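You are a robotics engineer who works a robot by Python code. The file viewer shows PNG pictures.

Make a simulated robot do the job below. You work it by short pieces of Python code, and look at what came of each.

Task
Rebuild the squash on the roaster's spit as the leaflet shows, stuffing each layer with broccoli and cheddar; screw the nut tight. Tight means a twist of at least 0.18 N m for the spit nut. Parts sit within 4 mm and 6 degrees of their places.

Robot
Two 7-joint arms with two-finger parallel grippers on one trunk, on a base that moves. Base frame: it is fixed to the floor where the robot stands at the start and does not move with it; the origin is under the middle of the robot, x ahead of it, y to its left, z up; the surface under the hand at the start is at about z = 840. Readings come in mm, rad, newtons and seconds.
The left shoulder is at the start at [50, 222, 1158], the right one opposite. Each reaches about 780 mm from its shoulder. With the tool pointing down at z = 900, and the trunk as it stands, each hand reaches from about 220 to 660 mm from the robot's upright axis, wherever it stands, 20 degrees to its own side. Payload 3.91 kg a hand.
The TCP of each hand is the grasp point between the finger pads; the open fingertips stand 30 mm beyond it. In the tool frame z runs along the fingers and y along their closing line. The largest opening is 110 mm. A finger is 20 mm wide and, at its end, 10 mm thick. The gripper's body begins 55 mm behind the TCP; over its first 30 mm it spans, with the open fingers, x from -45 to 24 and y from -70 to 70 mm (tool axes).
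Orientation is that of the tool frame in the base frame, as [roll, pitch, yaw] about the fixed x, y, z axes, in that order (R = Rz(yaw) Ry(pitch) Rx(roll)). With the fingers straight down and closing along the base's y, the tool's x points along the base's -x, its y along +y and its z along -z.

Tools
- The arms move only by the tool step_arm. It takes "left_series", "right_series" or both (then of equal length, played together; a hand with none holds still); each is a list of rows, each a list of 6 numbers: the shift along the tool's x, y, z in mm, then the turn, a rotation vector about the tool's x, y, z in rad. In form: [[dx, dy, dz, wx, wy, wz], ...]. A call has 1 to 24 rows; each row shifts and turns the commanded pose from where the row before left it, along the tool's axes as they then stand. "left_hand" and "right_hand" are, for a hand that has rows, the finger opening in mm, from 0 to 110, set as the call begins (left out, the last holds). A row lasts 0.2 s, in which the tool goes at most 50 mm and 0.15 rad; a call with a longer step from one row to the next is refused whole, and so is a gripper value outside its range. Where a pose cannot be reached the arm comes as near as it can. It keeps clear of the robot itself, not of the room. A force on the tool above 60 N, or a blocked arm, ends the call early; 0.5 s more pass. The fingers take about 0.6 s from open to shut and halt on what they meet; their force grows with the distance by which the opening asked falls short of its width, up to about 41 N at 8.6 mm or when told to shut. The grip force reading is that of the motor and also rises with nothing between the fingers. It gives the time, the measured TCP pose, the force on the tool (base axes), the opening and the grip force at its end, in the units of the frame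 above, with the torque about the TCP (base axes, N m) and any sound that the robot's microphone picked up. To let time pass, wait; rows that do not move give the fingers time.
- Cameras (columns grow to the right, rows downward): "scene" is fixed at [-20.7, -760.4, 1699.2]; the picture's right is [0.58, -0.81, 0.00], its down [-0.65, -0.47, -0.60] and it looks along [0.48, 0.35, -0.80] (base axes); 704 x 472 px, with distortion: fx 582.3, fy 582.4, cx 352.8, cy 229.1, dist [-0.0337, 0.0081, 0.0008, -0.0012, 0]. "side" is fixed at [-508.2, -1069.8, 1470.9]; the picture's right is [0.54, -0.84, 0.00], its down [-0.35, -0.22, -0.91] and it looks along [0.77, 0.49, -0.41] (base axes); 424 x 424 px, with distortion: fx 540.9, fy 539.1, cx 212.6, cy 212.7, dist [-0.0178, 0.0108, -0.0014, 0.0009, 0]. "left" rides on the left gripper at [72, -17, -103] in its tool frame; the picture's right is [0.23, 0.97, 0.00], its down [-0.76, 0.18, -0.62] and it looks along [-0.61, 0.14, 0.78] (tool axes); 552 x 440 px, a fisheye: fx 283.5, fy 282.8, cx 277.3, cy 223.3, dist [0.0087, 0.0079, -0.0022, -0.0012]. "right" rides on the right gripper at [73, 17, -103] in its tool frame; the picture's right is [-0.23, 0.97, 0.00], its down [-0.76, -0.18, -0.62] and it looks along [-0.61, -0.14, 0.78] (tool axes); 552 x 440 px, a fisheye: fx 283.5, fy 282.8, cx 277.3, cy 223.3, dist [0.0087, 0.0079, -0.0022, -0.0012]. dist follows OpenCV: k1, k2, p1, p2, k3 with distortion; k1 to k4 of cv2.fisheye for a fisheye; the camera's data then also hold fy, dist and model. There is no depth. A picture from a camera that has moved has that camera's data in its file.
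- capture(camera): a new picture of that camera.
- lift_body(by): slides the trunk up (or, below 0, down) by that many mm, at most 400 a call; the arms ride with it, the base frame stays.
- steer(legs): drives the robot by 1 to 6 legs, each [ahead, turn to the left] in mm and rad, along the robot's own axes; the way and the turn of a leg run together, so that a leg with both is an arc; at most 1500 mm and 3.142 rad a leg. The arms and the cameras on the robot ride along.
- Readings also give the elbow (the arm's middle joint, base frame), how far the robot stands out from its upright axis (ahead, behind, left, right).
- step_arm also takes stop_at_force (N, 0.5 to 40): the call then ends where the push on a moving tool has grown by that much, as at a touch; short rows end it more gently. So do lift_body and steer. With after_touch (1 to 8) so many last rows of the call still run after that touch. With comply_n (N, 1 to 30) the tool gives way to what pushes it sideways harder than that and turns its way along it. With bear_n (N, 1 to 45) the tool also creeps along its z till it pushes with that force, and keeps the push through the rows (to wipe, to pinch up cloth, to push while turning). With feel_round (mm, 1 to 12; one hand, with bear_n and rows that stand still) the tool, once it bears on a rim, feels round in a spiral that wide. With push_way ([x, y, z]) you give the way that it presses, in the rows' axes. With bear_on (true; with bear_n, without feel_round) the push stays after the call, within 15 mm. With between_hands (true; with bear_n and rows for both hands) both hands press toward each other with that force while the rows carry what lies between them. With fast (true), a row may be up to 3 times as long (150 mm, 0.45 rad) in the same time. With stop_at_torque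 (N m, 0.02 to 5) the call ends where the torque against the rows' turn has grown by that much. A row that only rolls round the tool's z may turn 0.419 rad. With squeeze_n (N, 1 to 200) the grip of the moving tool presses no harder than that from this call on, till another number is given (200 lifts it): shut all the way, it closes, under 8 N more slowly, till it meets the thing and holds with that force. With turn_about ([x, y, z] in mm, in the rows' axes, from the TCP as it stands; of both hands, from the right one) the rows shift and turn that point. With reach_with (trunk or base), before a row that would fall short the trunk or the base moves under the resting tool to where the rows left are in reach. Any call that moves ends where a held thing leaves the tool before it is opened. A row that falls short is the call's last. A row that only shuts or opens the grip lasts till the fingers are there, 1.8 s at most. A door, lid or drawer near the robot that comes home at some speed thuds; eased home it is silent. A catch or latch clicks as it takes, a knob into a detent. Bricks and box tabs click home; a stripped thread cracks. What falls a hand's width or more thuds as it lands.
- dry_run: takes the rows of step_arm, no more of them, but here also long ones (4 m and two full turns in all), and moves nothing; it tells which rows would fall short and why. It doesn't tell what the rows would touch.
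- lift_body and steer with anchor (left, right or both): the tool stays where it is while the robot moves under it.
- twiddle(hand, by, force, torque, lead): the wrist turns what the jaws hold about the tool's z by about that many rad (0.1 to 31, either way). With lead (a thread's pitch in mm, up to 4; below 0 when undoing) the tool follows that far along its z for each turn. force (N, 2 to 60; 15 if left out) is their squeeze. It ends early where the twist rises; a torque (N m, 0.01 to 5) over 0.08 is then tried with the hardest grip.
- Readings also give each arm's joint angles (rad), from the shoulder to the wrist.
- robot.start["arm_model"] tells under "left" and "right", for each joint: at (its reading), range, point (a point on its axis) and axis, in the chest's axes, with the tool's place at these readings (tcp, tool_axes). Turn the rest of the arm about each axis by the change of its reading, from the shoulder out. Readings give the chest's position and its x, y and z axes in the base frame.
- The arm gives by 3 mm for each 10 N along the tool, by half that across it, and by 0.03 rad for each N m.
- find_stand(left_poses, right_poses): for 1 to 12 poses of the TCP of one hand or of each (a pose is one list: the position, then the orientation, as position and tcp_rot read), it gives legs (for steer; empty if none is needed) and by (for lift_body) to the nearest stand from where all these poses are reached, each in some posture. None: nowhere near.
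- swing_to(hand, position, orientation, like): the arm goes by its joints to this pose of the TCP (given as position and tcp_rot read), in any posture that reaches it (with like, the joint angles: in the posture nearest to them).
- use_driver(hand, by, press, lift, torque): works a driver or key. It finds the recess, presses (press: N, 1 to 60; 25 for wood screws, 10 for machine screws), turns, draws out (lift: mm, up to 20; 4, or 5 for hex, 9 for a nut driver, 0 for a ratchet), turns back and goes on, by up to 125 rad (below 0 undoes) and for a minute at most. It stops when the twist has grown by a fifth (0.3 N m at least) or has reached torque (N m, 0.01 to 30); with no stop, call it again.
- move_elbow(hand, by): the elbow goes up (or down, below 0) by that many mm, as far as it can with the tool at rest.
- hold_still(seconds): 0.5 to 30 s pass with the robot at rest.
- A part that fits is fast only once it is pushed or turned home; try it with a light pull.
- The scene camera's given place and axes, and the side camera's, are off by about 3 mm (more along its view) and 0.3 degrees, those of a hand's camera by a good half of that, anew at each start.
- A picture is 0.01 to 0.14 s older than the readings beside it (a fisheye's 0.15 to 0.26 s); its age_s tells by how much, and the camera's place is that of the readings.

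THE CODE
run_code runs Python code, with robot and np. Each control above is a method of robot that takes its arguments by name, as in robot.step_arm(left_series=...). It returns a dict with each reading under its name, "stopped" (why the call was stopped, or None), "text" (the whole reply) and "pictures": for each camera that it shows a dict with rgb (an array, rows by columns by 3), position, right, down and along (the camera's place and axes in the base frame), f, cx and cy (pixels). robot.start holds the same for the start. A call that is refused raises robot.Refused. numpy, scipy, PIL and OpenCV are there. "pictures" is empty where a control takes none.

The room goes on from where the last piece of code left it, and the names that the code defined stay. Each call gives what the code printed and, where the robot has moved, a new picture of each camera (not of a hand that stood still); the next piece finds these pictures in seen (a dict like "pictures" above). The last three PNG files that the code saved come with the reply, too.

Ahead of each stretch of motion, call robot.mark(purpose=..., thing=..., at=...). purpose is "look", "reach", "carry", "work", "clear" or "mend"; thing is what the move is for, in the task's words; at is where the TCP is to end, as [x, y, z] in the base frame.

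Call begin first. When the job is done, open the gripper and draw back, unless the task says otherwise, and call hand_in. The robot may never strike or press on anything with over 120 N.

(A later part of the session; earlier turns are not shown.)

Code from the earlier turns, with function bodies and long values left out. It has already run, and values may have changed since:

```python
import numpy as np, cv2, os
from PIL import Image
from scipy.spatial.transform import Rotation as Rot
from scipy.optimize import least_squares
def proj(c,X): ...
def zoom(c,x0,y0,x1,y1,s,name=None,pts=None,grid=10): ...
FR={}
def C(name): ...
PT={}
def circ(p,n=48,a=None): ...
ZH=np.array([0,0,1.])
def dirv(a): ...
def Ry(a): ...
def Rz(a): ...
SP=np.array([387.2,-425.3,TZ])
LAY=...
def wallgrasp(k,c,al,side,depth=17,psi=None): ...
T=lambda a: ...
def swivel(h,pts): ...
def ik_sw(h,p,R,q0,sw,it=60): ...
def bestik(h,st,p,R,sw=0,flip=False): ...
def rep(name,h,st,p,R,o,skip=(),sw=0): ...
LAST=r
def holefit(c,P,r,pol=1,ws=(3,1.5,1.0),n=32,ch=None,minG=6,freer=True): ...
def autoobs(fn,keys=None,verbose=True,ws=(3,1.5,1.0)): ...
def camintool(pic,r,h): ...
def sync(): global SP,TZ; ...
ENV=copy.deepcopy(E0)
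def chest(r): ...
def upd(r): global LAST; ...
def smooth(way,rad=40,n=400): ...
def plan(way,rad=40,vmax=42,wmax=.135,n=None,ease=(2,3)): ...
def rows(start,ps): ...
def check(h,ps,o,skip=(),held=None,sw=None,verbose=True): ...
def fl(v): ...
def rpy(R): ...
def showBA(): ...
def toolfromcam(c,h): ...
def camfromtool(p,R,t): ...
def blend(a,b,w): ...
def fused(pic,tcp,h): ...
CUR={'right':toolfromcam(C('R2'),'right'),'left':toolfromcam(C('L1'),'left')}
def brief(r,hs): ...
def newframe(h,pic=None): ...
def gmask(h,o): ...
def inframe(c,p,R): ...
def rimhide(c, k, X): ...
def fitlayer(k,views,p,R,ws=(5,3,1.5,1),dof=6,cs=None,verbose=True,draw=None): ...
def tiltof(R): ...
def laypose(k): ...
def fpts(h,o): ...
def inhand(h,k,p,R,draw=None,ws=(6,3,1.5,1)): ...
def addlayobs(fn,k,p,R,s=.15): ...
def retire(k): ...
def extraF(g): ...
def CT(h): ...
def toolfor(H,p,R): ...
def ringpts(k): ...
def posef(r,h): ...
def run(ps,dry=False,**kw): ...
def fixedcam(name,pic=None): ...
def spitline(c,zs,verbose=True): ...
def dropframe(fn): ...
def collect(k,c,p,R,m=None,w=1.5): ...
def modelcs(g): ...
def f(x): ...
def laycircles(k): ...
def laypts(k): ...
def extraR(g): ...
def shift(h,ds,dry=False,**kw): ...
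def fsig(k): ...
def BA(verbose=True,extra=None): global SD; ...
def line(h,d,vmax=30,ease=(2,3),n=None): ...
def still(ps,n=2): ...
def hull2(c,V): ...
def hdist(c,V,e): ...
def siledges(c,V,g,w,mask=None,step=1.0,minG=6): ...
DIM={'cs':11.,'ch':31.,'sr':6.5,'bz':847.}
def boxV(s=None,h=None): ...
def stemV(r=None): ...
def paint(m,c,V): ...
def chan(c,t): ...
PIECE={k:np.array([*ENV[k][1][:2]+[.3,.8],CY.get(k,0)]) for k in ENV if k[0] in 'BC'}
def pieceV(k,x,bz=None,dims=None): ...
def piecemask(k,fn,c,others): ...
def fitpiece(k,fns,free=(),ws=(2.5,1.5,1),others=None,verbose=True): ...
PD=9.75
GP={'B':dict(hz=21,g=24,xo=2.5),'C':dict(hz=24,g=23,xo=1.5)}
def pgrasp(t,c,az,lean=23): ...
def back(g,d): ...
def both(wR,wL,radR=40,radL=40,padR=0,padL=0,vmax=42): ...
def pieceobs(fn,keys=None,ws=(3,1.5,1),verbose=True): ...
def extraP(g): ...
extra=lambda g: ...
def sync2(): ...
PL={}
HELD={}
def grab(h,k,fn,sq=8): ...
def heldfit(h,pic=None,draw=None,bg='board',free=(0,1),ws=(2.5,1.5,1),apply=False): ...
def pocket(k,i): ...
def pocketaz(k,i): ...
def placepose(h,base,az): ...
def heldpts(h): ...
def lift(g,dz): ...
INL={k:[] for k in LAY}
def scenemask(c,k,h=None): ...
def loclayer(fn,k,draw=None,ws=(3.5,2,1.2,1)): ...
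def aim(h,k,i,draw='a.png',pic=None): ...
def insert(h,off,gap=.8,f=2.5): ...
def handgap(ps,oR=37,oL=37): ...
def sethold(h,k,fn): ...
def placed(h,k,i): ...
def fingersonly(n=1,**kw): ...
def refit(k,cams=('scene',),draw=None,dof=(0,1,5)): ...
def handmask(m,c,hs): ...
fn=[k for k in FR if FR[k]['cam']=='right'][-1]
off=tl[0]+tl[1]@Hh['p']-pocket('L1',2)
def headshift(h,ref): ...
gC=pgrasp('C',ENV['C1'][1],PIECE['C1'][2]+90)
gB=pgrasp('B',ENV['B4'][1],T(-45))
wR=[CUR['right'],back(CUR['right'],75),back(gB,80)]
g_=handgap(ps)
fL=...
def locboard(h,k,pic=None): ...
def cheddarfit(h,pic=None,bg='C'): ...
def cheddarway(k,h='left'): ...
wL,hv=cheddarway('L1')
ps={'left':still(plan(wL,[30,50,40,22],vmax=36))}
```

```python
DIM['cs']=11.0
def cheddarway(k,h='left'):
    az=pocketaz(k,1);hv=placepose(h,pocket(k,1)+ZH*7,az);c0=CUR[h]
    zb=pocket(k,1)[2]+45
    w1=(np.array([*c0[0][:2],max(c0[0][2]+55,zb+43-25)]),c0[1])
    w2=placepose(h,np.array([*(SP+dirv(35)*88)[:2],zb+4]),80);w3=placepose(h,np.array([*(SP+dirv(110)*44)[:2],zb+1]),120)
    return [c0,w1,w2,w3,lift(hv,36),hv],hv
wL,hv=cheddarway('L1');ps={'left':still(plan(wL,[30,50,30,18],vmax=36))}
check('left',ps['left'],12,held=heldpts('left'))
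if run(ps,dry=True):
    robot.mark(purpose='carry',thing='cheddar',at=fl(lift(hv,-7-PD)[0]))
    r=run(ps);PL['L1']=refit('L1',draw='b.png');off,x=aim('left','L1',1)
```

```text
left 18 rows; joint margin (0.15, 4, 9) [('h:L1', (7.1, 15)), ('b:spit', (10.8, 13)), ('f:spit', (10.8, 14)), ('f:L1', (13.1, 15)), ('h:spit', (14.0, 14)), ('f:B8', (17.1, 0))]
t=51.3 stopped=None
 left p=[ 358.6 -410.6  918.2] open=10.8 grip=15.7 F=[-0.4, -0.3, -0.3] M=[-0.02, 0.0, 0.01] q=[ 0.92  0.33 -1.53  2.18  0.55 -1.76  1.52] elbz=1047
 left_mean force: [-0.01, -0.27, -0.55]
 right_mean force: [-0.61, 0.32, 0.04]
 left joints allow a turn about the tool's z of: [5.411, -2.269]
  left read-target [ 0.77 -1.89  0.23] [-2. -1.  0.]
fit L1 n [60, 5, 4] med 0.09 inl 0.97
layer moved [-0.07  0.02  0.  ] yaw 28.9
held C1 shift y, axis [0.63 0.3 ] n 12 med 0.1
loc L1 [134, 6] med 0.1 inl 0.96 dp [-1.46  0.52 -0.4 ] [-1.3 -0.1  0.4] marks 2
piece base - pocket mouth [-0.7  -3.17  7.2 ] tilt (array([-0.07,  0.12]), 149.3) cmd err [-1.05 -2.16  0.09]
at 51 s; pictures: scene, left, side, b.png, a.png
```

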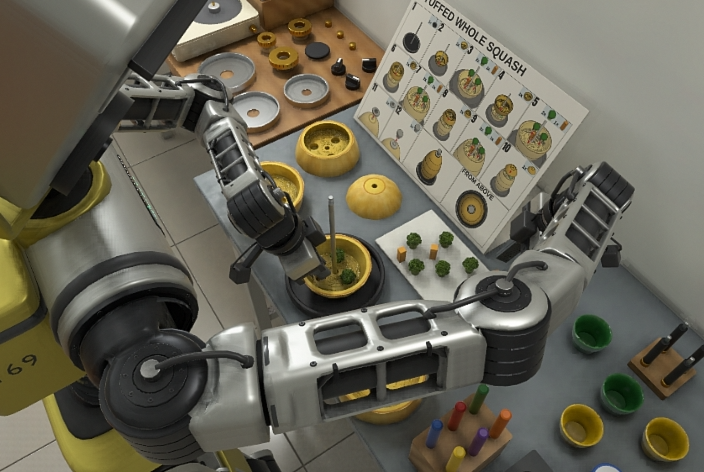

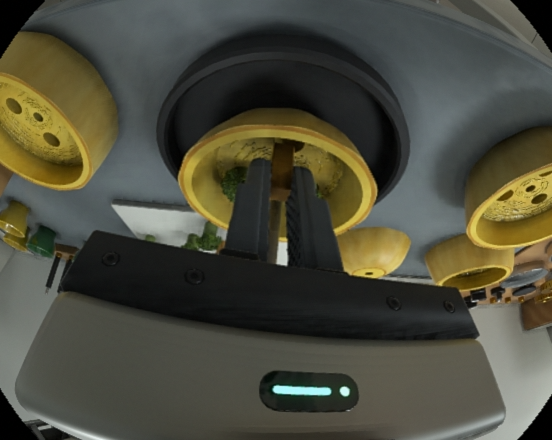

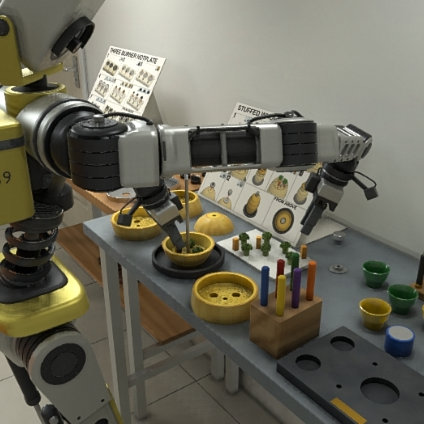

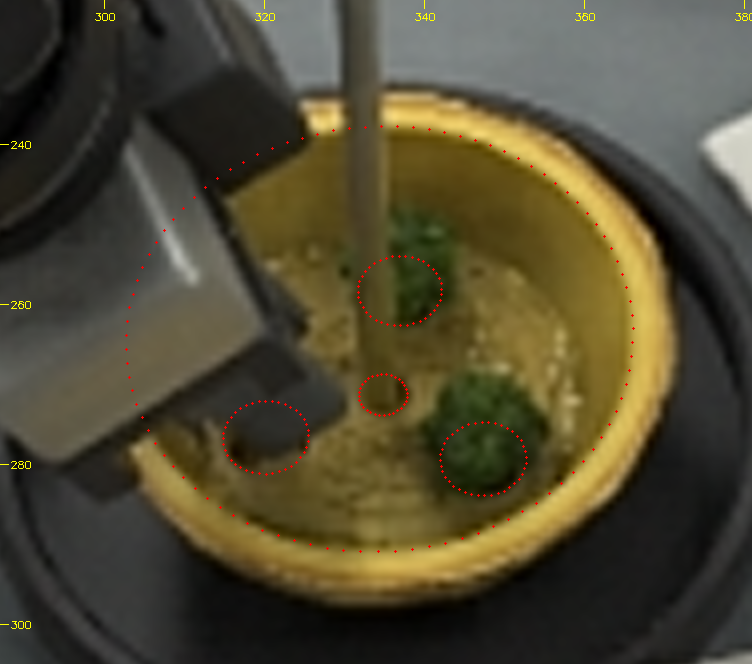

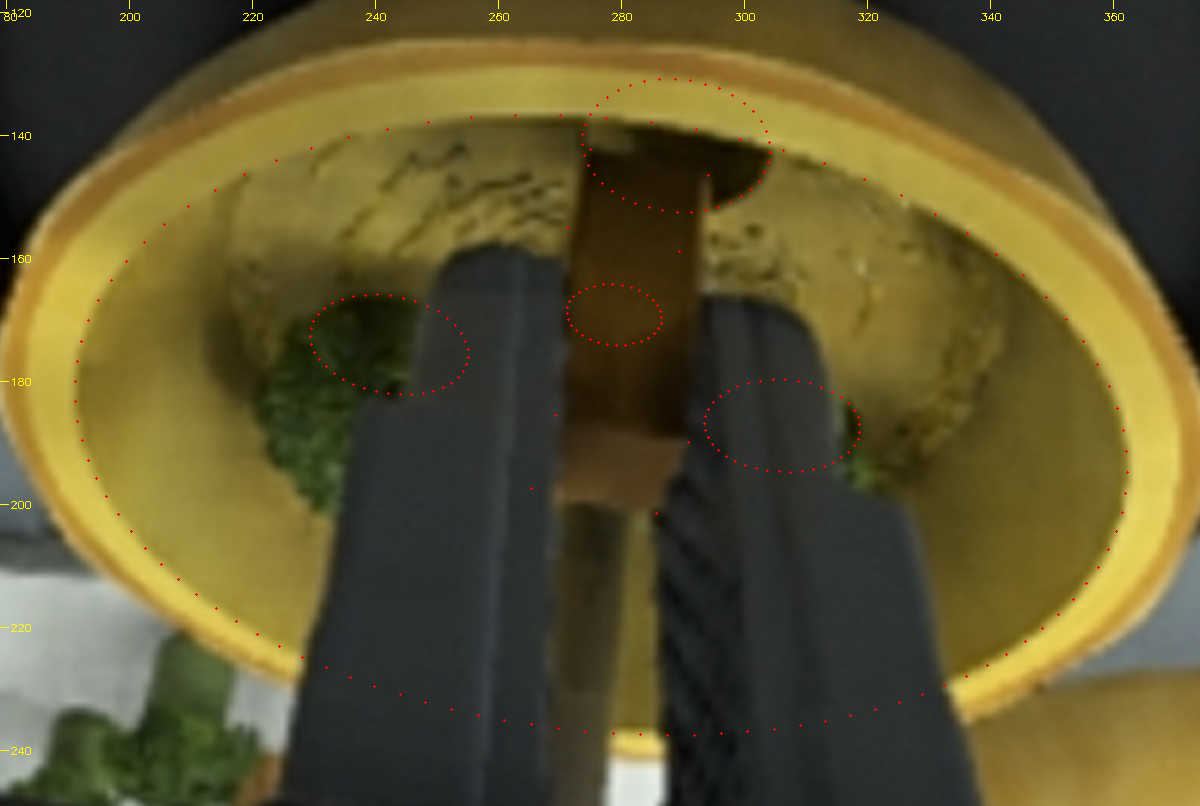

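```python
o=np.array([off[0],off[1],0]);dz=off[2]-3
r=shift('left',[-o*.6+[0,0,-dz*.4],-o+[0,0,-dz]]+[-o+[0,0,-dz]]*2)
off,x=aim('left','L1',1)
```

```text
t=52.2 stopped=None
 left p=[ 357.5 -407.3  913.3] open=10.8 grip=16.0 F=[0.5, 0.4, -0.8] M=[0.03, 0.0, 0.02] q=[ 0.91  0.35 -1.54  2.19  0.53 -1.75  1.52] elbz=1045
 left_mean force: [-0.69, 0.18, -0.26]
 right_mean force: [0.04, 0.24, -0.45]
 left joints allow a turn about the tool's z of: [5.236, -2.269]
  left read-target [-0.29  1.15 -0.65] [-3.  1. -1.]
held C1 shift y, axis [0.65 0.53] n 9 med 0.34
loc L1 [128, 6] med 0.1 inl 0.97 dp [-0.69 -0.16  0.24] [ 0.3 -0.2  0.6] marks 0
piece base - pocket mouth [-0.12 -0.05  2.26] tilt (array([0.02, 0.15]), 149.2) cmd err [ 0.07 -0.47 -0.47]
at 52 s; pictures: scene, left, side, a.png
```

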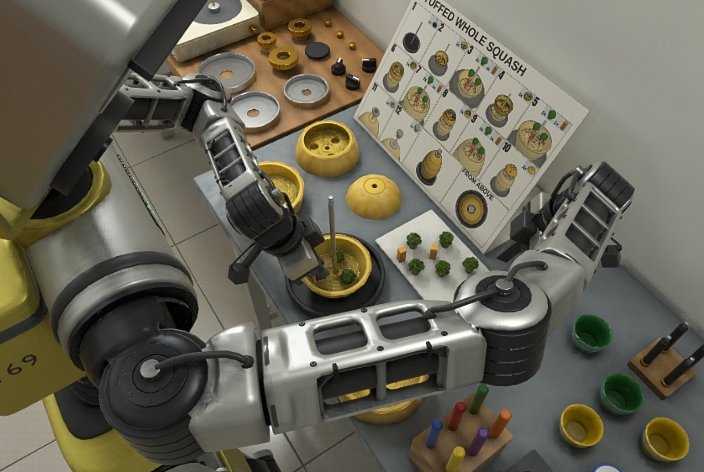

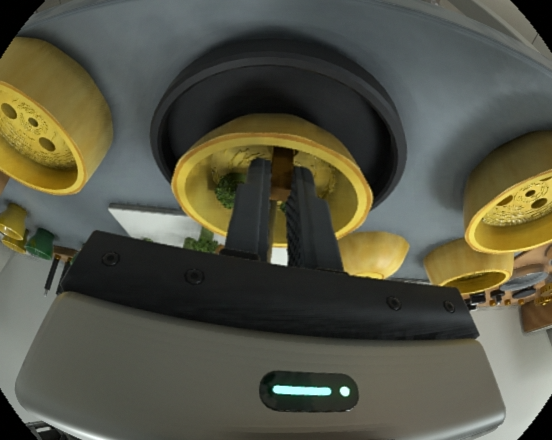

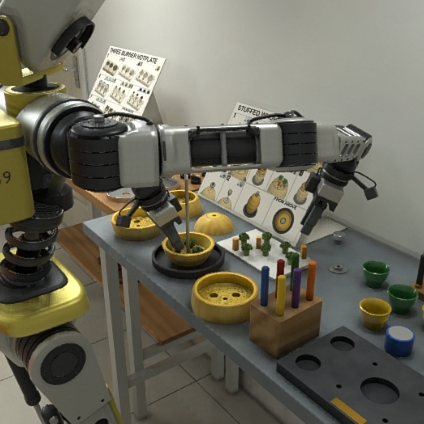

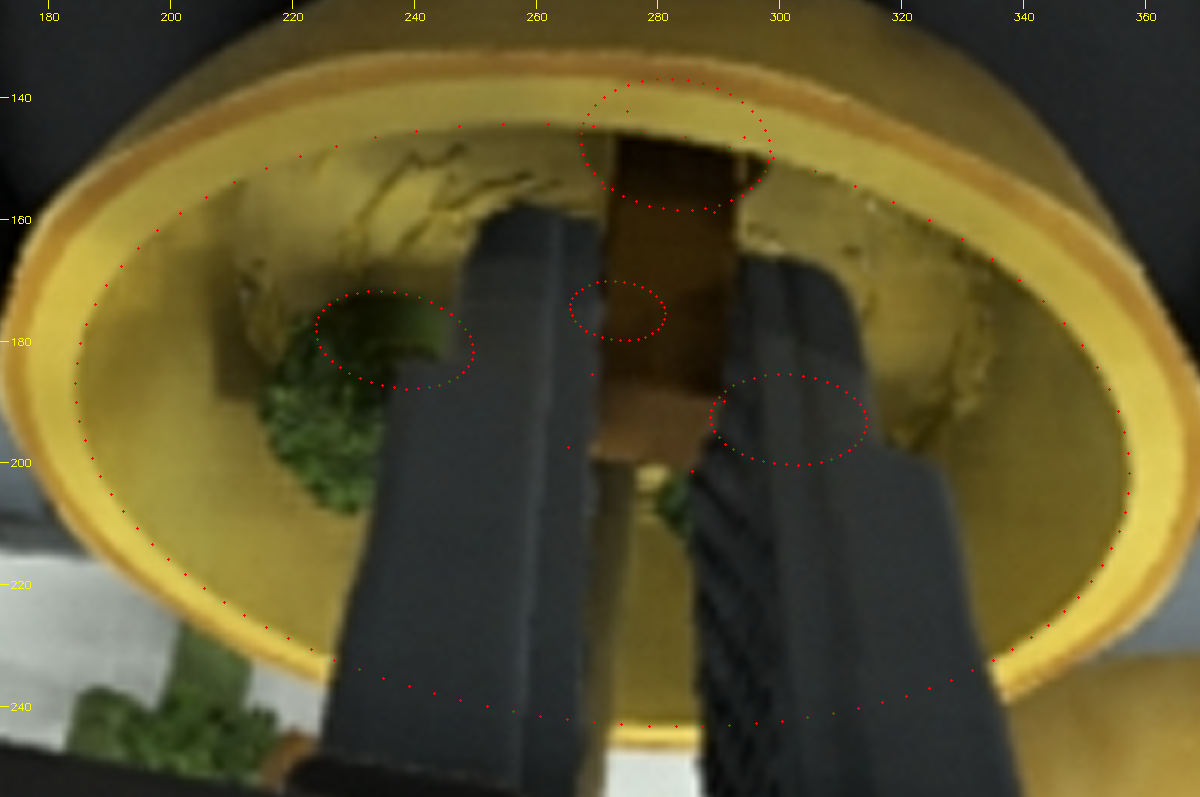

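```python
def insert(h,off,gap=.8,f=2.5):
    d=off[2]+PD-gap;o=np.array([off[0],off[1],0])
    zs=([2.5,5.5]+list(np.linspace(5.5,d,4)[1:])) if off[2]>4 else list(np.linspace(0,d,5)[1:]-[1,1,0,0])
    z0=CUR[h][0][2];ref=robot.capture(camera=h)['pictures'][h]['rgb']
    r=shift(h,[-o+[0,0,-z] for z in zs],stop_at_force=f)
    print('went down',round(z0-posef(r,h)[0][2],1),'of',round(d,1));headshift(h,ref);return r
r=insert('left',off,gap=.5)
```

```text
t=53.3 stopped=stopped in row 3 (left hand): the force on the tool changed by as much as was asked; the commanded pose now lies on the row's line, as far along as the tool got
 left p=[ 358.6 -408.5  910.6] open=10.8 grip=16.7 F=[0.4, 0.6, 0.6] M=[0.03, -0.01, 0.0] q=[ 0.92  0.35 -1.55  2.18  0.54 -1.74  1.54] elbz=1048
 left joints allow a turn about the tool's z of: [5.236, -2.269]
 stopped in row 3 (left hand): the force on the tool changed by as much as was asked; the commanded pose now lies on the row's line, as far along as the tool got
  left read-target [ 0.74 -0.09  8.89] [-3.  1. -1.]
went down 2.6 of 11.5
piece moved in the fingers (px) 0 0 0.98
at 53 s; pictures: scene, side
```

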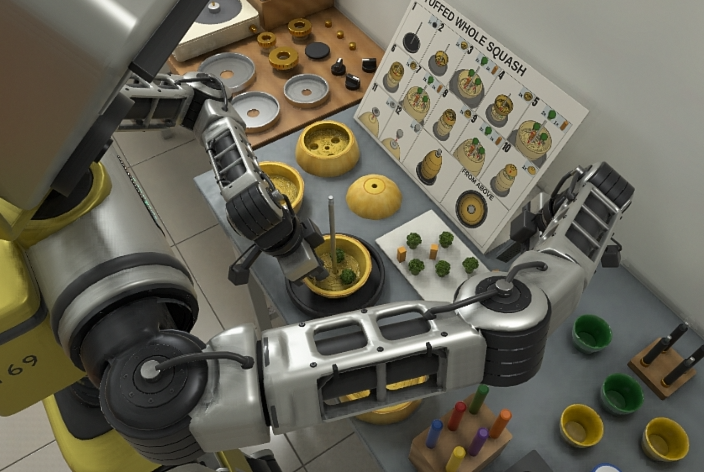

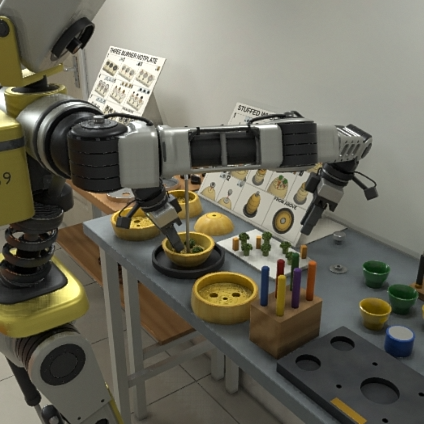

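```python
off,x=aim('left','L1',1,draw=None);fn=[k for k in FR if FR[k]['cam']=='left'][-1]
Hh=HELD['left'];tl=(CUR['left'][0],CUR['left'][1]);Vw=(boxV()@Hh['R'].T+Hh['p'])@tl[1].T+tl[0];pk=circ([*pocket('L1',1),9],30)
def gam(a,g=.55): return (255*(a/255.)**g).astype(np.uint8)
c=camfromtool(*tl,CT('left'));c['rgb']=FR[fn]['pic']['rgb']
a=gam(zoom(c,255,130,311,176,14,pts=np.vstack([proj(c,Vw),proj(c,pk)]),grid=5))
cs_=fixedcam('scene');b=gam(zoom(cs_,305,260,333,283,28,pts=np.vstack([proj(cs_,Vw),proj(cs_,pk)]),grid=5),.7)
Image.fromarray(np.hstack([a,b])).save('a.png')
Image.fromarray(gam(zoom(c,255,130,311,210,12,grid=5))).save('b.png')
cd_=fixedcam('side');zoom(cd_,160,225,215,265,16,'c.png',pts=proj(cd_,Vw))
```

```text
held C1 shift y, axis [-2.38  0.12] n 9 med 0.32
loc L1 [123, 4] med 0.1 inl 0.96 dp [-0.15 -0.28 -0.72] [0.2 0.3 0.9] marks 1
piece base - pocket mouth [-0.7   0.2  -0.08] tilt (array([0.02, 0.15]), 149.2) cmd err [-1.43  0.29  0.28]
at 53 s; pictures: a.png, b.png, c.png
```

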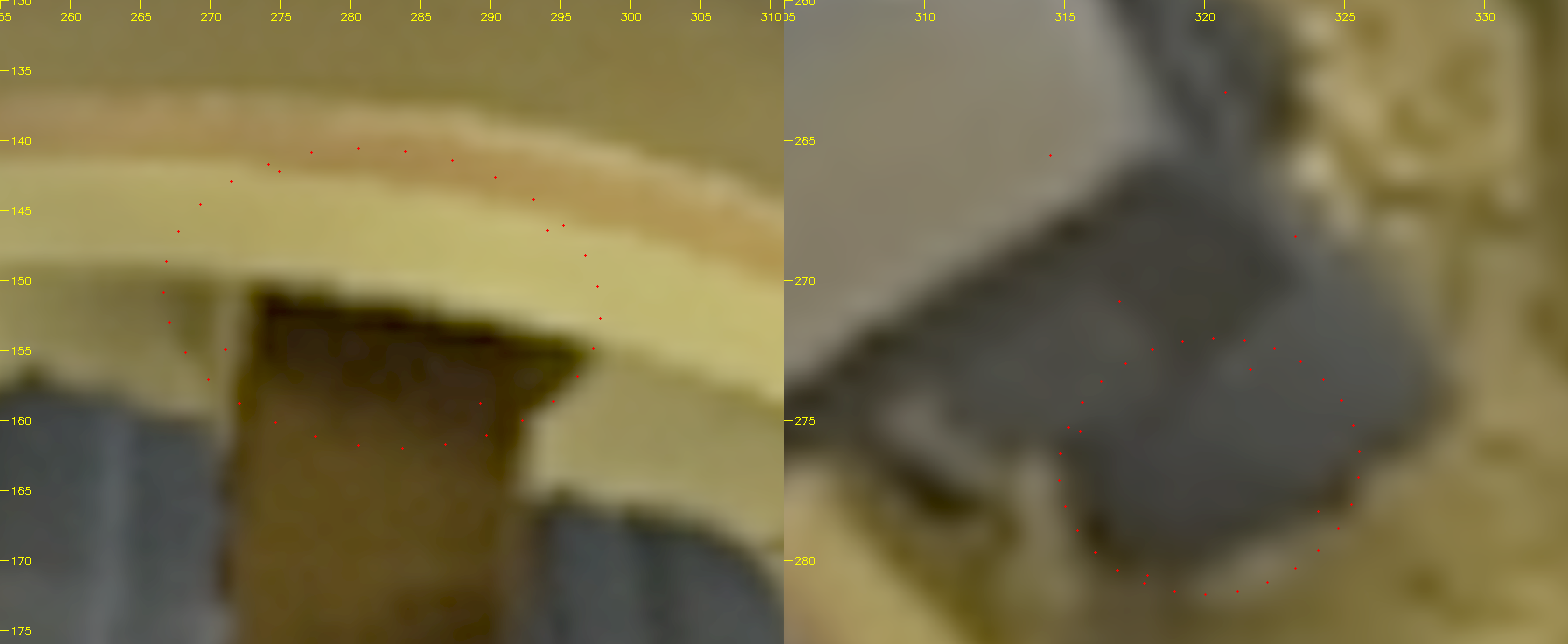

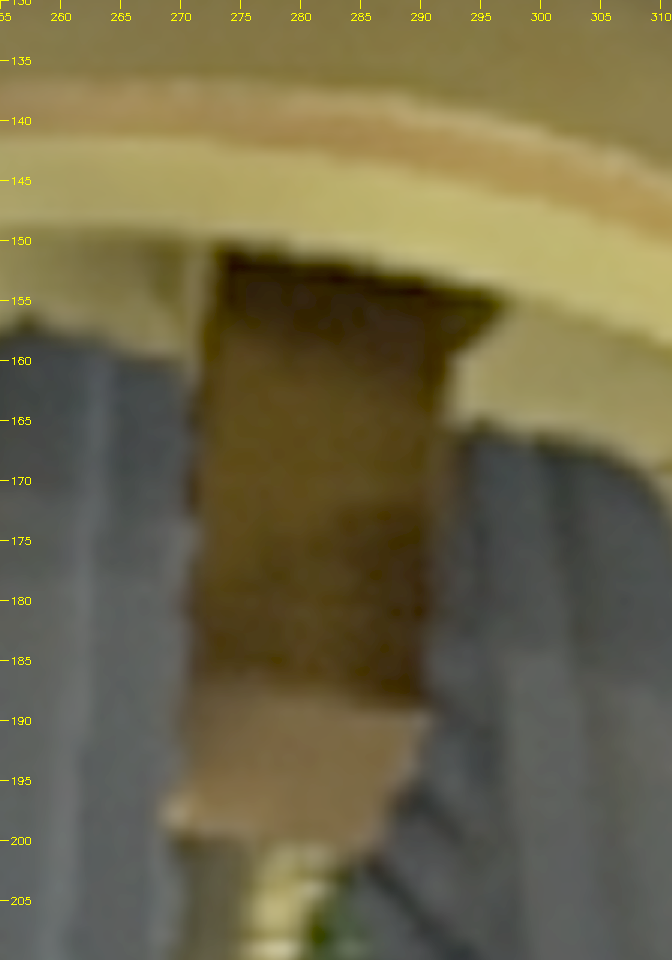

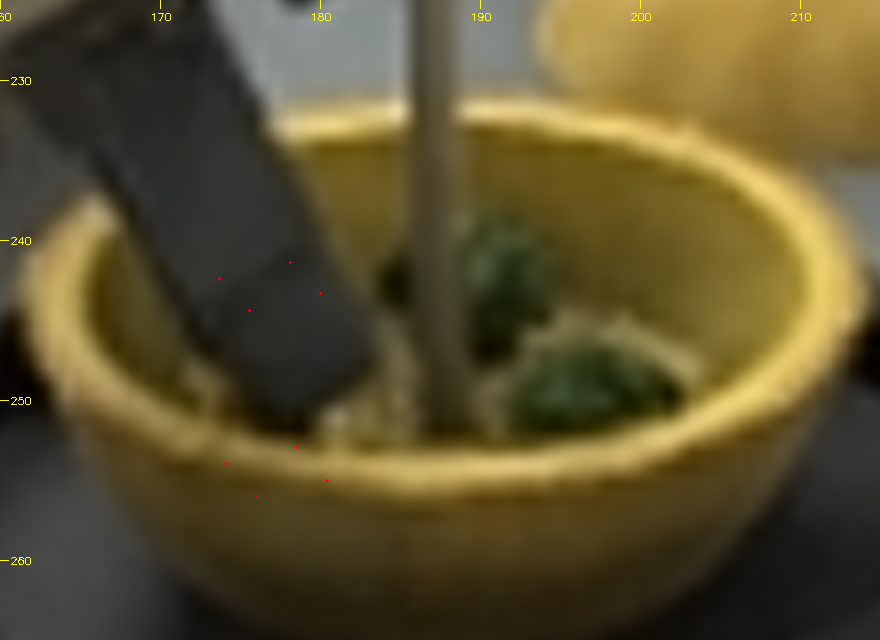

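```python
robot.mark(purpose='mend',thing='cheddar',at=fl(CUR['left'][0]+[1.2,-.5,-9.2]))
d=np.array([1.2,-.5,0]);z0=CUR['left'][0][2];ref=robot.capture(camera='left')['pictures']['left']['rgb']
r=shift('left',[d*.5+[0,0,1.],d+[0,0,1.],d+[0,0,-1],d+[0,0,-3.5],d+[0,0,-6.5],d+[0,0,-9.2]],stop_at_force=2.5)
print(z0-posef(r,'left')[0][2]);headshift('left',ref)
```

```text
t=54.9 stopped=None
 left p=[ 360.2 -407.2  901.8] open=10.8 grip=16.1 F=[0.1, 0.4, 0.2] M=[-0.01, 0.0, 0.03] q=[ 0.91  0.35 -1.56  2.16  0.52 -1.71  1.53] elbz=1048
 left joints allow a turn about the tool's z of: [5.061, -2.269]
  left read-target [1.83 1.51 0.12] [-3.  1. -1.]
9.08069642621399
piece moved in the fingers (px) 0 0 0.93
at 55 s; pictures: scene, left, side
```

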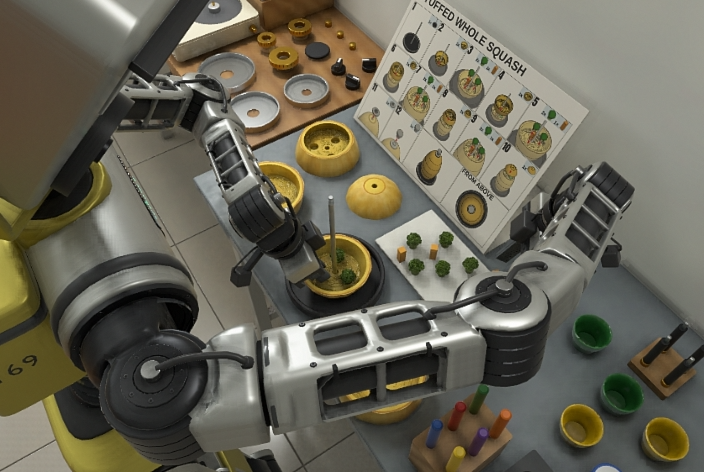

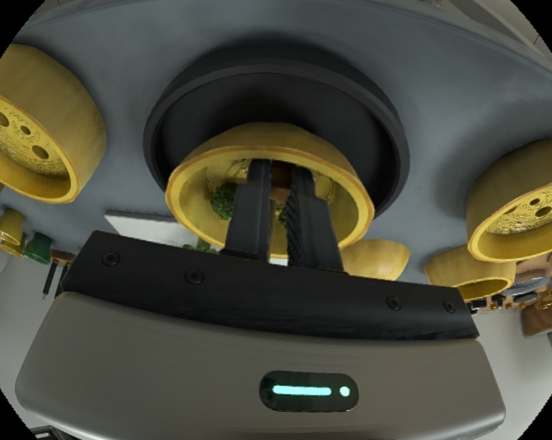

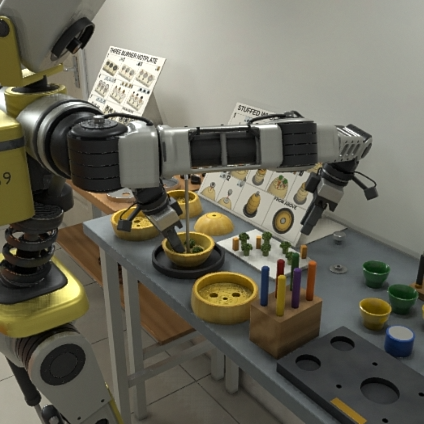

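```python
placed('left','L1',1)
def laygrasp(k,al,side,depth,psi=None): return wallgrasp(k,laypose(k)[0],al,side,depth,psi)
g=laygrasp('L2',106.9,1,18)
wL=[CUR['left'],back(CUR['left'],85),back(g,75),g]
ps={'left':still([CUR['left']]*2+plan(wL,[45,45],vmax=38))}
check('left',ps['left'],24);print(g[0])
if run(ps,dry=True):
    robot.mark(purpose='reach',thing='second squash layer',at=fl(g[0]))
    r=run(ps,left_hand=24)
    fL=newframe('left');c=C(fL);p0,R0_=laypose('L2');p,R=fitlayer('L2',[(c,gmask('left',25.5))],p0,R0_,draw='a.png');print(p-p0,tiltof(R),tiltof(R0_))
    addlayobs(fL,'L2',p,R);autoobs(fL,['cap','L4rim','L4c']);pieceobs(fL);BA(extra=extra,verbose=False);sync2()
    tl=toolfromcam(C(fL),'left');print('hand - plan',tl[0]-g[0],g[1].T@(tl[0]-g[0]))
    PL['L1']=refit('L1',draw='b.png')
```

```text
left 19 rows; joint margin (0.08, 4, 6) [('f:L1', (3.2, 0)), ('f:inC1', (3.9, 0)), ('f:L2', (5.4, 16)), ('b:spit', (10.1, 0)), ('f:spit', (13.1, 0)), ('f:inB5', (13.7, 0))]
[ 442.95 -154.61  888.86]
t=59.1 stopped=None
 left p=[ 443.7 -154.8  889.1] open=24.2 grip=0.1 F=[0.7, -1.2, 0.7] M=[0.01, -0.01, 0.01] q=[ 0.77  1.27 -1.22  1.96  1.67 -1.3   1.21] elbz=1151
 left_mean force: [-0.46, 0.06, -0.06]
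 right_mean force: [-0.01, 0.03, -0.18]
 left joints allow a turn about the tool's z of: [4.189, -1.745]
  left read-target [0.78 0.07 0.18] [ 3. -1.  2.]
fit L2 n [59, 32, 40, 40, 40] med 0.1 inl 0.98
[ 0.4  -0.02  0.61] (array([-0.45,  0.01]), 47.1) (array([0., 0.]), 47.1)
Lf26 []
Lf26 []
hand - plan [ 0.02 -0.83 -0.11] [ 0.11 -0.78  0.28]
fit L1 n [92, 5] med 0.1 inl 1.0
layer moved [0.06 0.17 0.  ] yaw 28.9
at 59 s; pictures: scene, left, side, a.png, b.png
```

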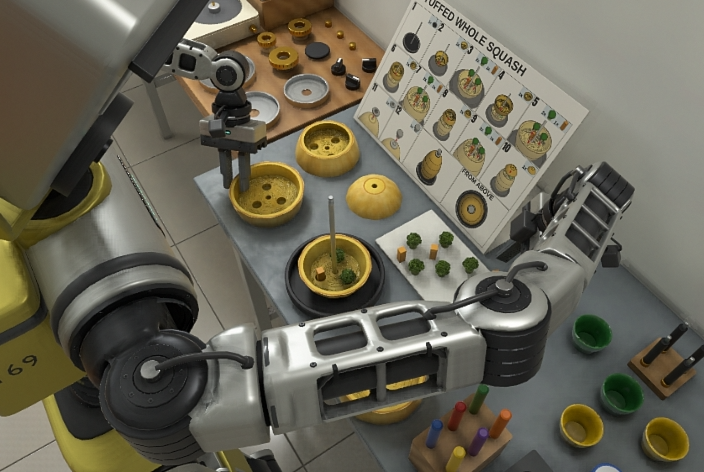

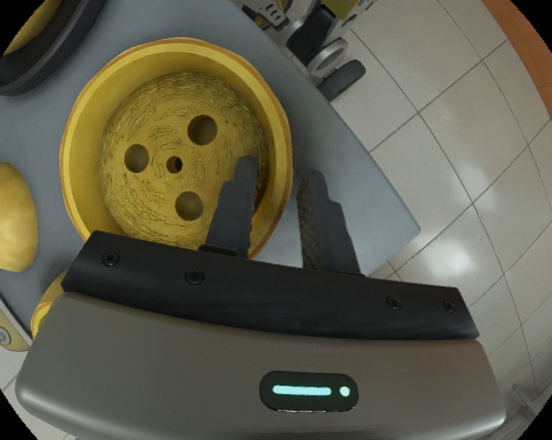

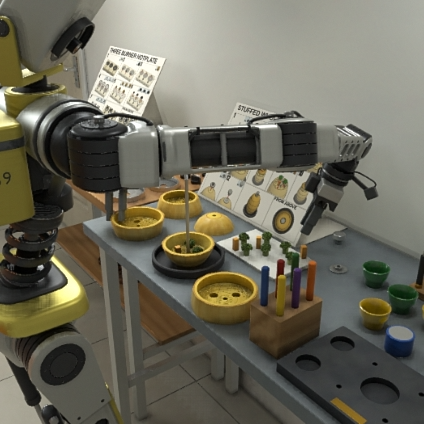

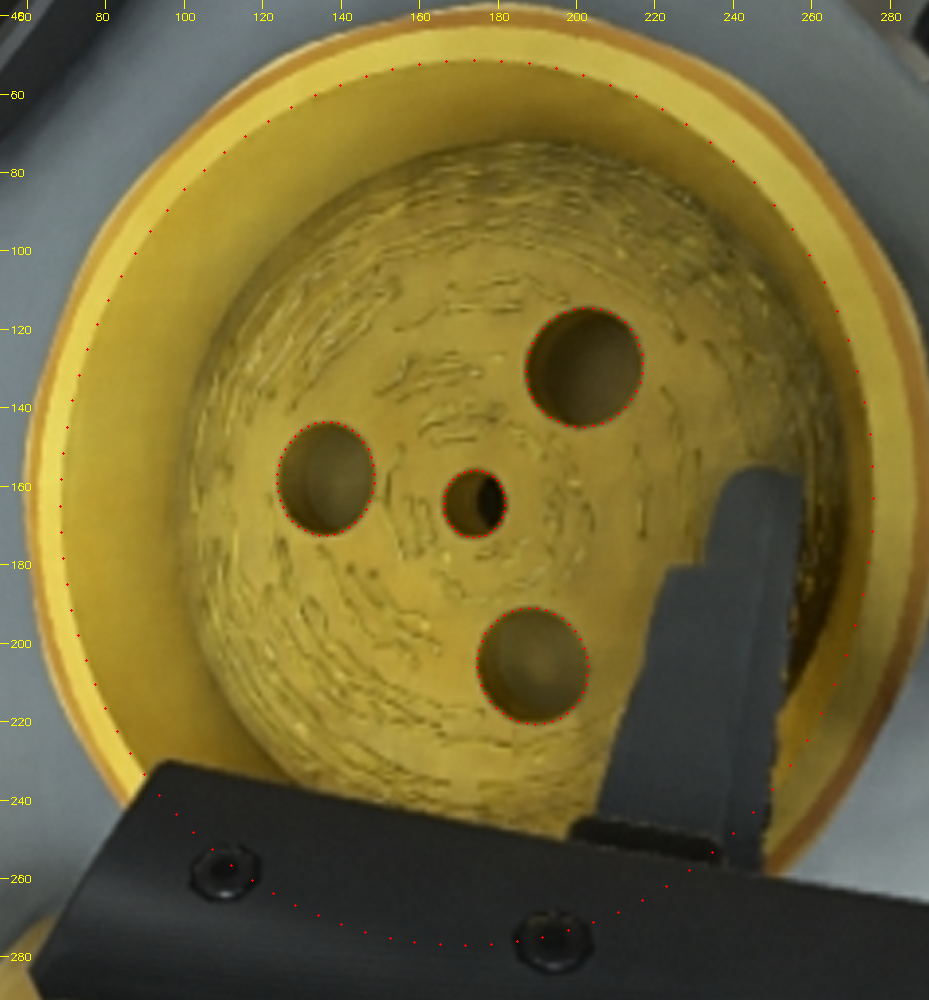

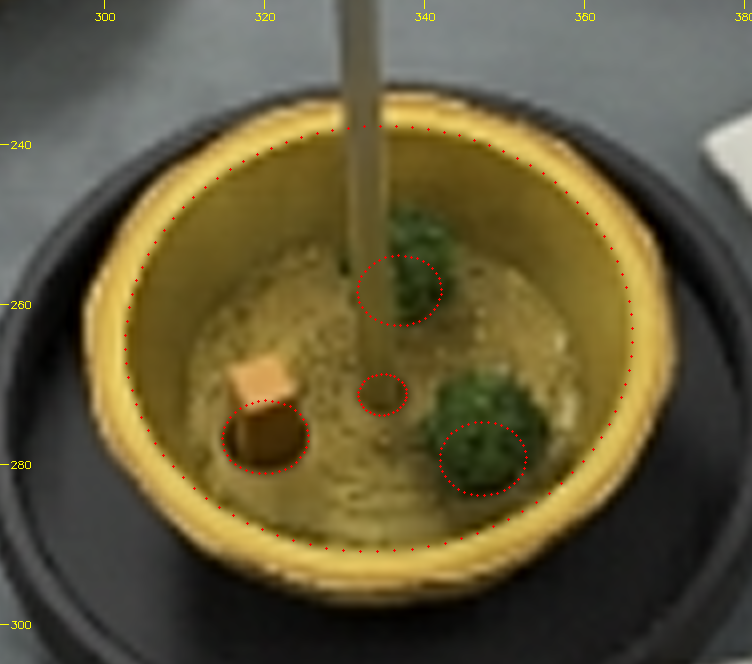

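```python
def showstuff(k,views,name):
    ims=[]
    for c in views:
        pts=[]
        for t,i in INL[k]:
            b=pocket(k,i)-ZH*PD
            pts.append(proj(c,boxV()[1::2]@Rz(pocketaz(k,i)).T+b) if t=='C' else proj(c,np.vstack([circ([*b[:2],b[2]+21,13],16),b+ZH*30.5])))
        pts=np.vstack(pts);m_=(pts.min(0)+pts.max(0))/2;s=(pts.max(0)-pts.min(0)).max()*.5+8;x0,y0=(m_-s).astype(int);n=int(2*s)
        ims.append(cv2.resize(gam(zoom(c,x0,y0,x0+n,y0+n,700/n,pts=pts,grid=0),.75),(700,700)))
    Image.fromarray(np.hstack(ims)).save(name)
showstuff('L1',[fixedcam('scene'),fixedcam('side')],'b.png')
retire('L2');CUR['left']=(tl[0],blend(CUR['left'],tl,.5)[1])
Hp=(tl[1].T@(laypose('L2')[0]-tl[0]),tl[1].T@laypose('L2')[1])
fingersonly(2,left_hand=0,squeeze_n=36)
H2=inhand('left','L2',*Hp,draw='a.png',ws=(8,4,2,1));print(Hp[0],H2[0],tiltof(tl[1]@H2[1]))
```

```text
t=60.3 None {'left': (8.5, 34.9, [0.4, 0.0, 0.2])}
fit L2 n [59, 32, 40, 40, 40] med 0.1 inl 0.98
[-15.58 -59.24  54.43] [-15.15 -58.76  55.17] (array([-0.2 , -0.34]), 46.3)
at 60 s; pictures: scene, left, side, b.png, a.png
```

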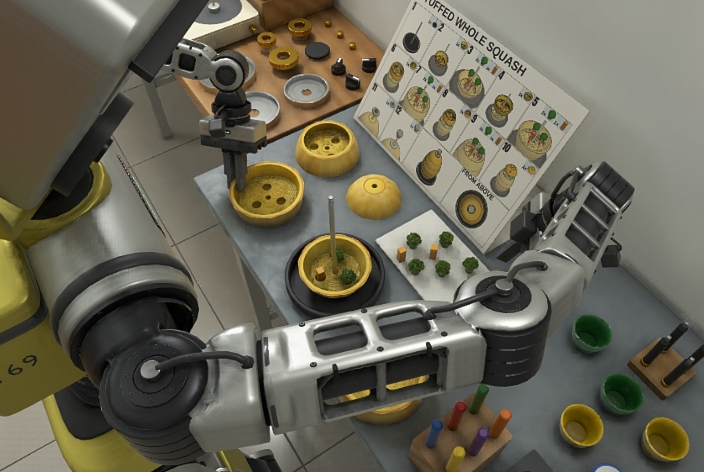

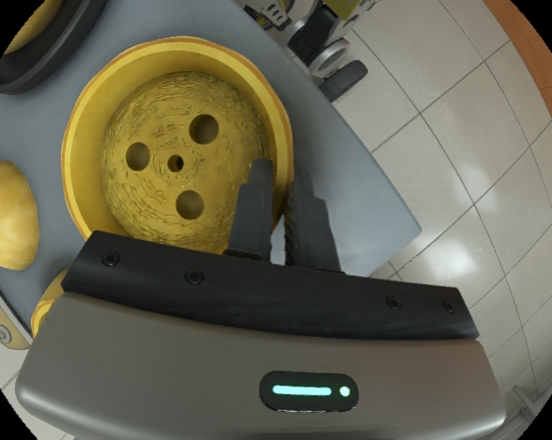

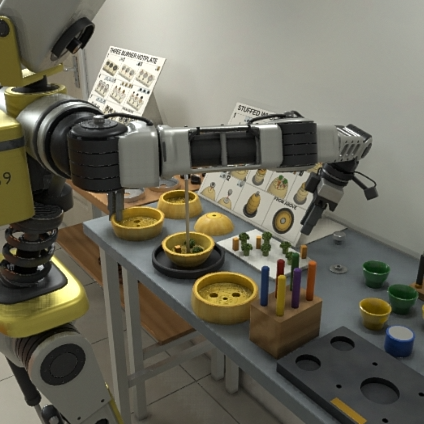

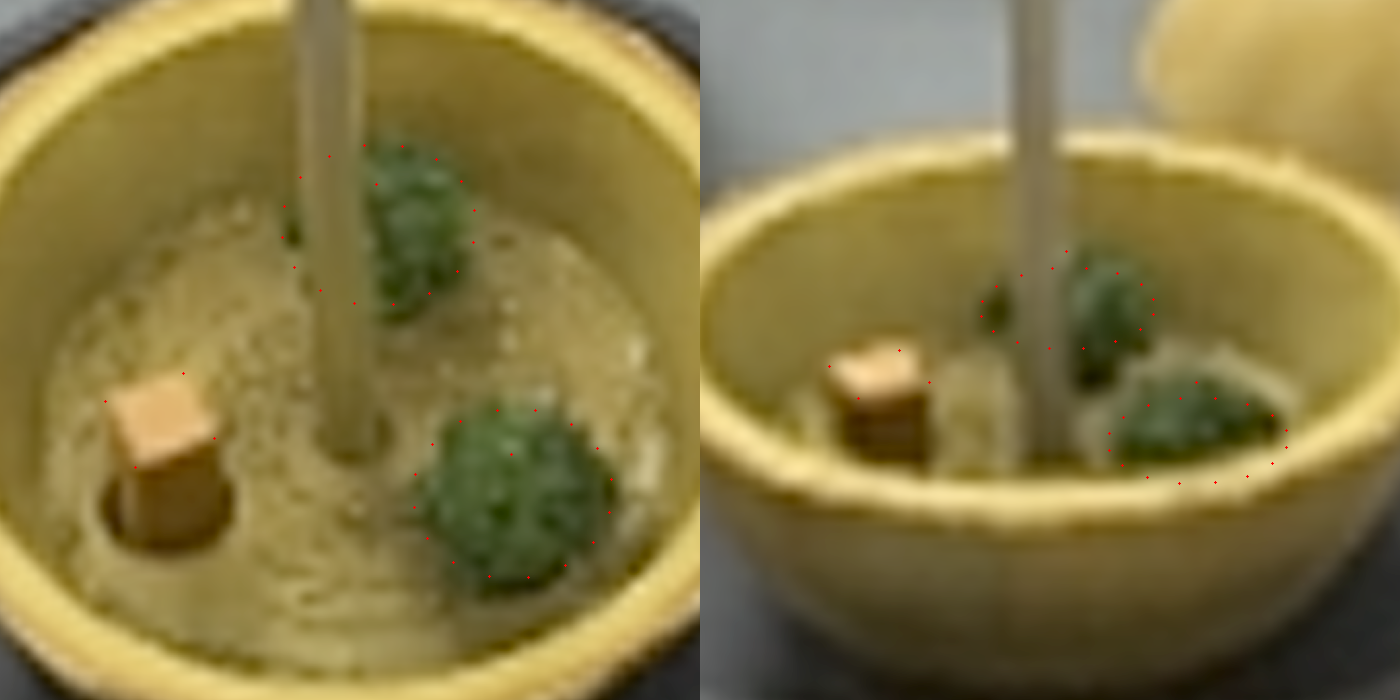

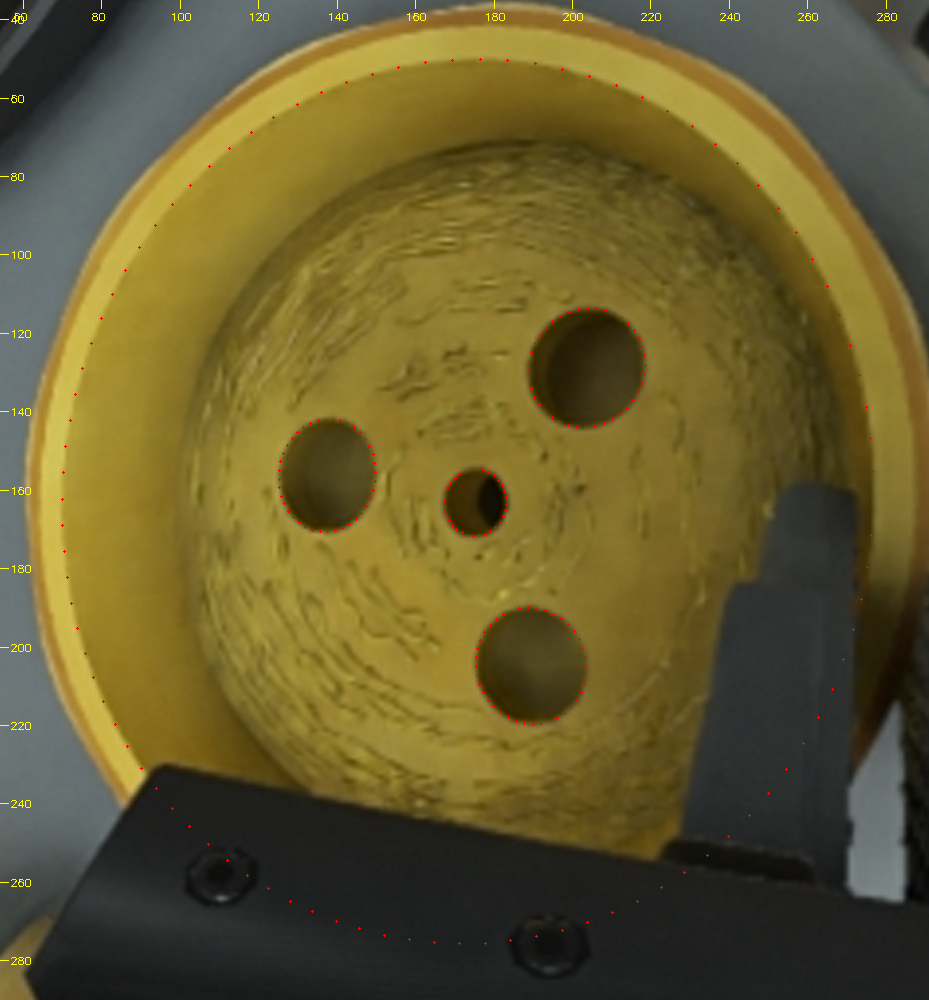

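```python
A0=tiltof(PL['L1'][1])[1]
def seat(k):
    prev={'L2':'L1','L3':'L2','L4':'L3','cap':'L4'}[k];return np.array([SP[0],SP[1],PL[prev][0][2]+LAY[prev]['h']])
def carrylayer(h,k,H,yaw,up=13,via=115,vmax=36,dry=False):
    hov=toolfor(H,np.array([SP[0],SP[1],PT['tip'][2]+up]),Rz(yaw));c0=CUR[h]
    d=(c0[0]+c0[1]@H[0])-SP;d[2]=0;d/=np.linalg.norm(d)
    way=[c0,lift(c0,90),(hov[0]+d*via+ZH*14,blend(c0,hov,.85)[1]),hov]
    ps={h:still(plan(way,rad=[70,60],vmax=vmax),3)};check(h,ps[h],10,skip=(k,),held=ringpts(k)@H[1].T+H[0])
    if run(ps,dry=True) and not dry:
        robot.mark(purpose='carry',thing={'L2':'second squash layer','L3':'third squash layer','L4':'fourth squash layer','cap':'squash top'}[k],at=fl(toolfor(H,seat(k),Rz(yaw))[0]))
        r=run(ps);CUR[h]=(CUR[h][0],blend(hov,posef(r,h),.25)[1]);return r
def overspit(h,k,H,scene=True):
    fn=newframe(h);autoobs(fn);pieceobs(fn);BA(extra=extra,verbose=False);sync2()
    H2=inhand(h,k,*H);print('slip',H2[0]-H[0],np.degrees(Rot.from_matrix(H2[1]@H[1].T).as_rotvec()))
    tl=toolfromcam(C(fn),h);CUR[h]=(tl[0],CUR[h][1]);Lw=(tl[0]+tl[1]@H2[0],tl[1]@H2[1]);print('hand cam',Lw[0]-PT['tip'],tiltof(Lw[1]),'dp',FR[fn]['dp'][:3],'sd',SD['f',fn][:3])
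    if scene:
        cs_=fixedcam('scene');m=handmask(np.zeros((472,704),np.uint8),cs_,[h])
        q=fitlayer(k,[(cs_,m)],*Lw,ws=(2.5,1.5,1),dof=[0,1],draw='a.png');print('scene',q[0]-PT['tip'])
    return H2,Lw,fn
r=carrylayer('left','L2',H2,A0)
H2,Lw,fL=overspit('left','L2',H2)
```

```text
left 16 rows; joint margin (0.41, 4, 4) [('h:table', (11.1, 0)), ('h:spit', (19.9, 9)), ('f:table', (28.1, 0)), ('h:L4', (42.4, 0)), ('f:spit', (53.9, 12)), ('b:L2', (57.3, 0))]
t=63.6 stopped=None
 left p=[ 399.7 -359.7 1125.4] open=8.4 grip=34.9 F=[-0.7, -0.9, -2.7] M=[0.19, -0.02, -0.01] q=[ 1.43  0.58 -1.15  1.9   2.   -1.76  1.75] elbz=1198
 left_mean force: [0.27, -0.19, -2.55]
 right_mean force: [-0.09, 0.14, 0.0]
 left joints allow a turn about the tool's z of: [4.712, -1.396]
  left read-target [1.62 1.53 1.21] [ 1. -5. -1.]
Lf27 []
Lf27 []
fit L2 n [58, 32, 40, 40, 40] med 0.1 inl 0.98
slip [-1.11  1.28  1.43] [-1.47  0.11 -1.19]
hand cam [ 2.08  2.75 13.17] (array([-0.05, -1.81]), 29.3) dp [0. 0. 0.] sd [0.55 0.55 0.55]
fit L2 n [78, 32, 40, 40, 40] med 0.1 inl 1.0
scene [ 1.99  2.03 13.17]
at 64 s; pictures: scene, left, side, a.png
```

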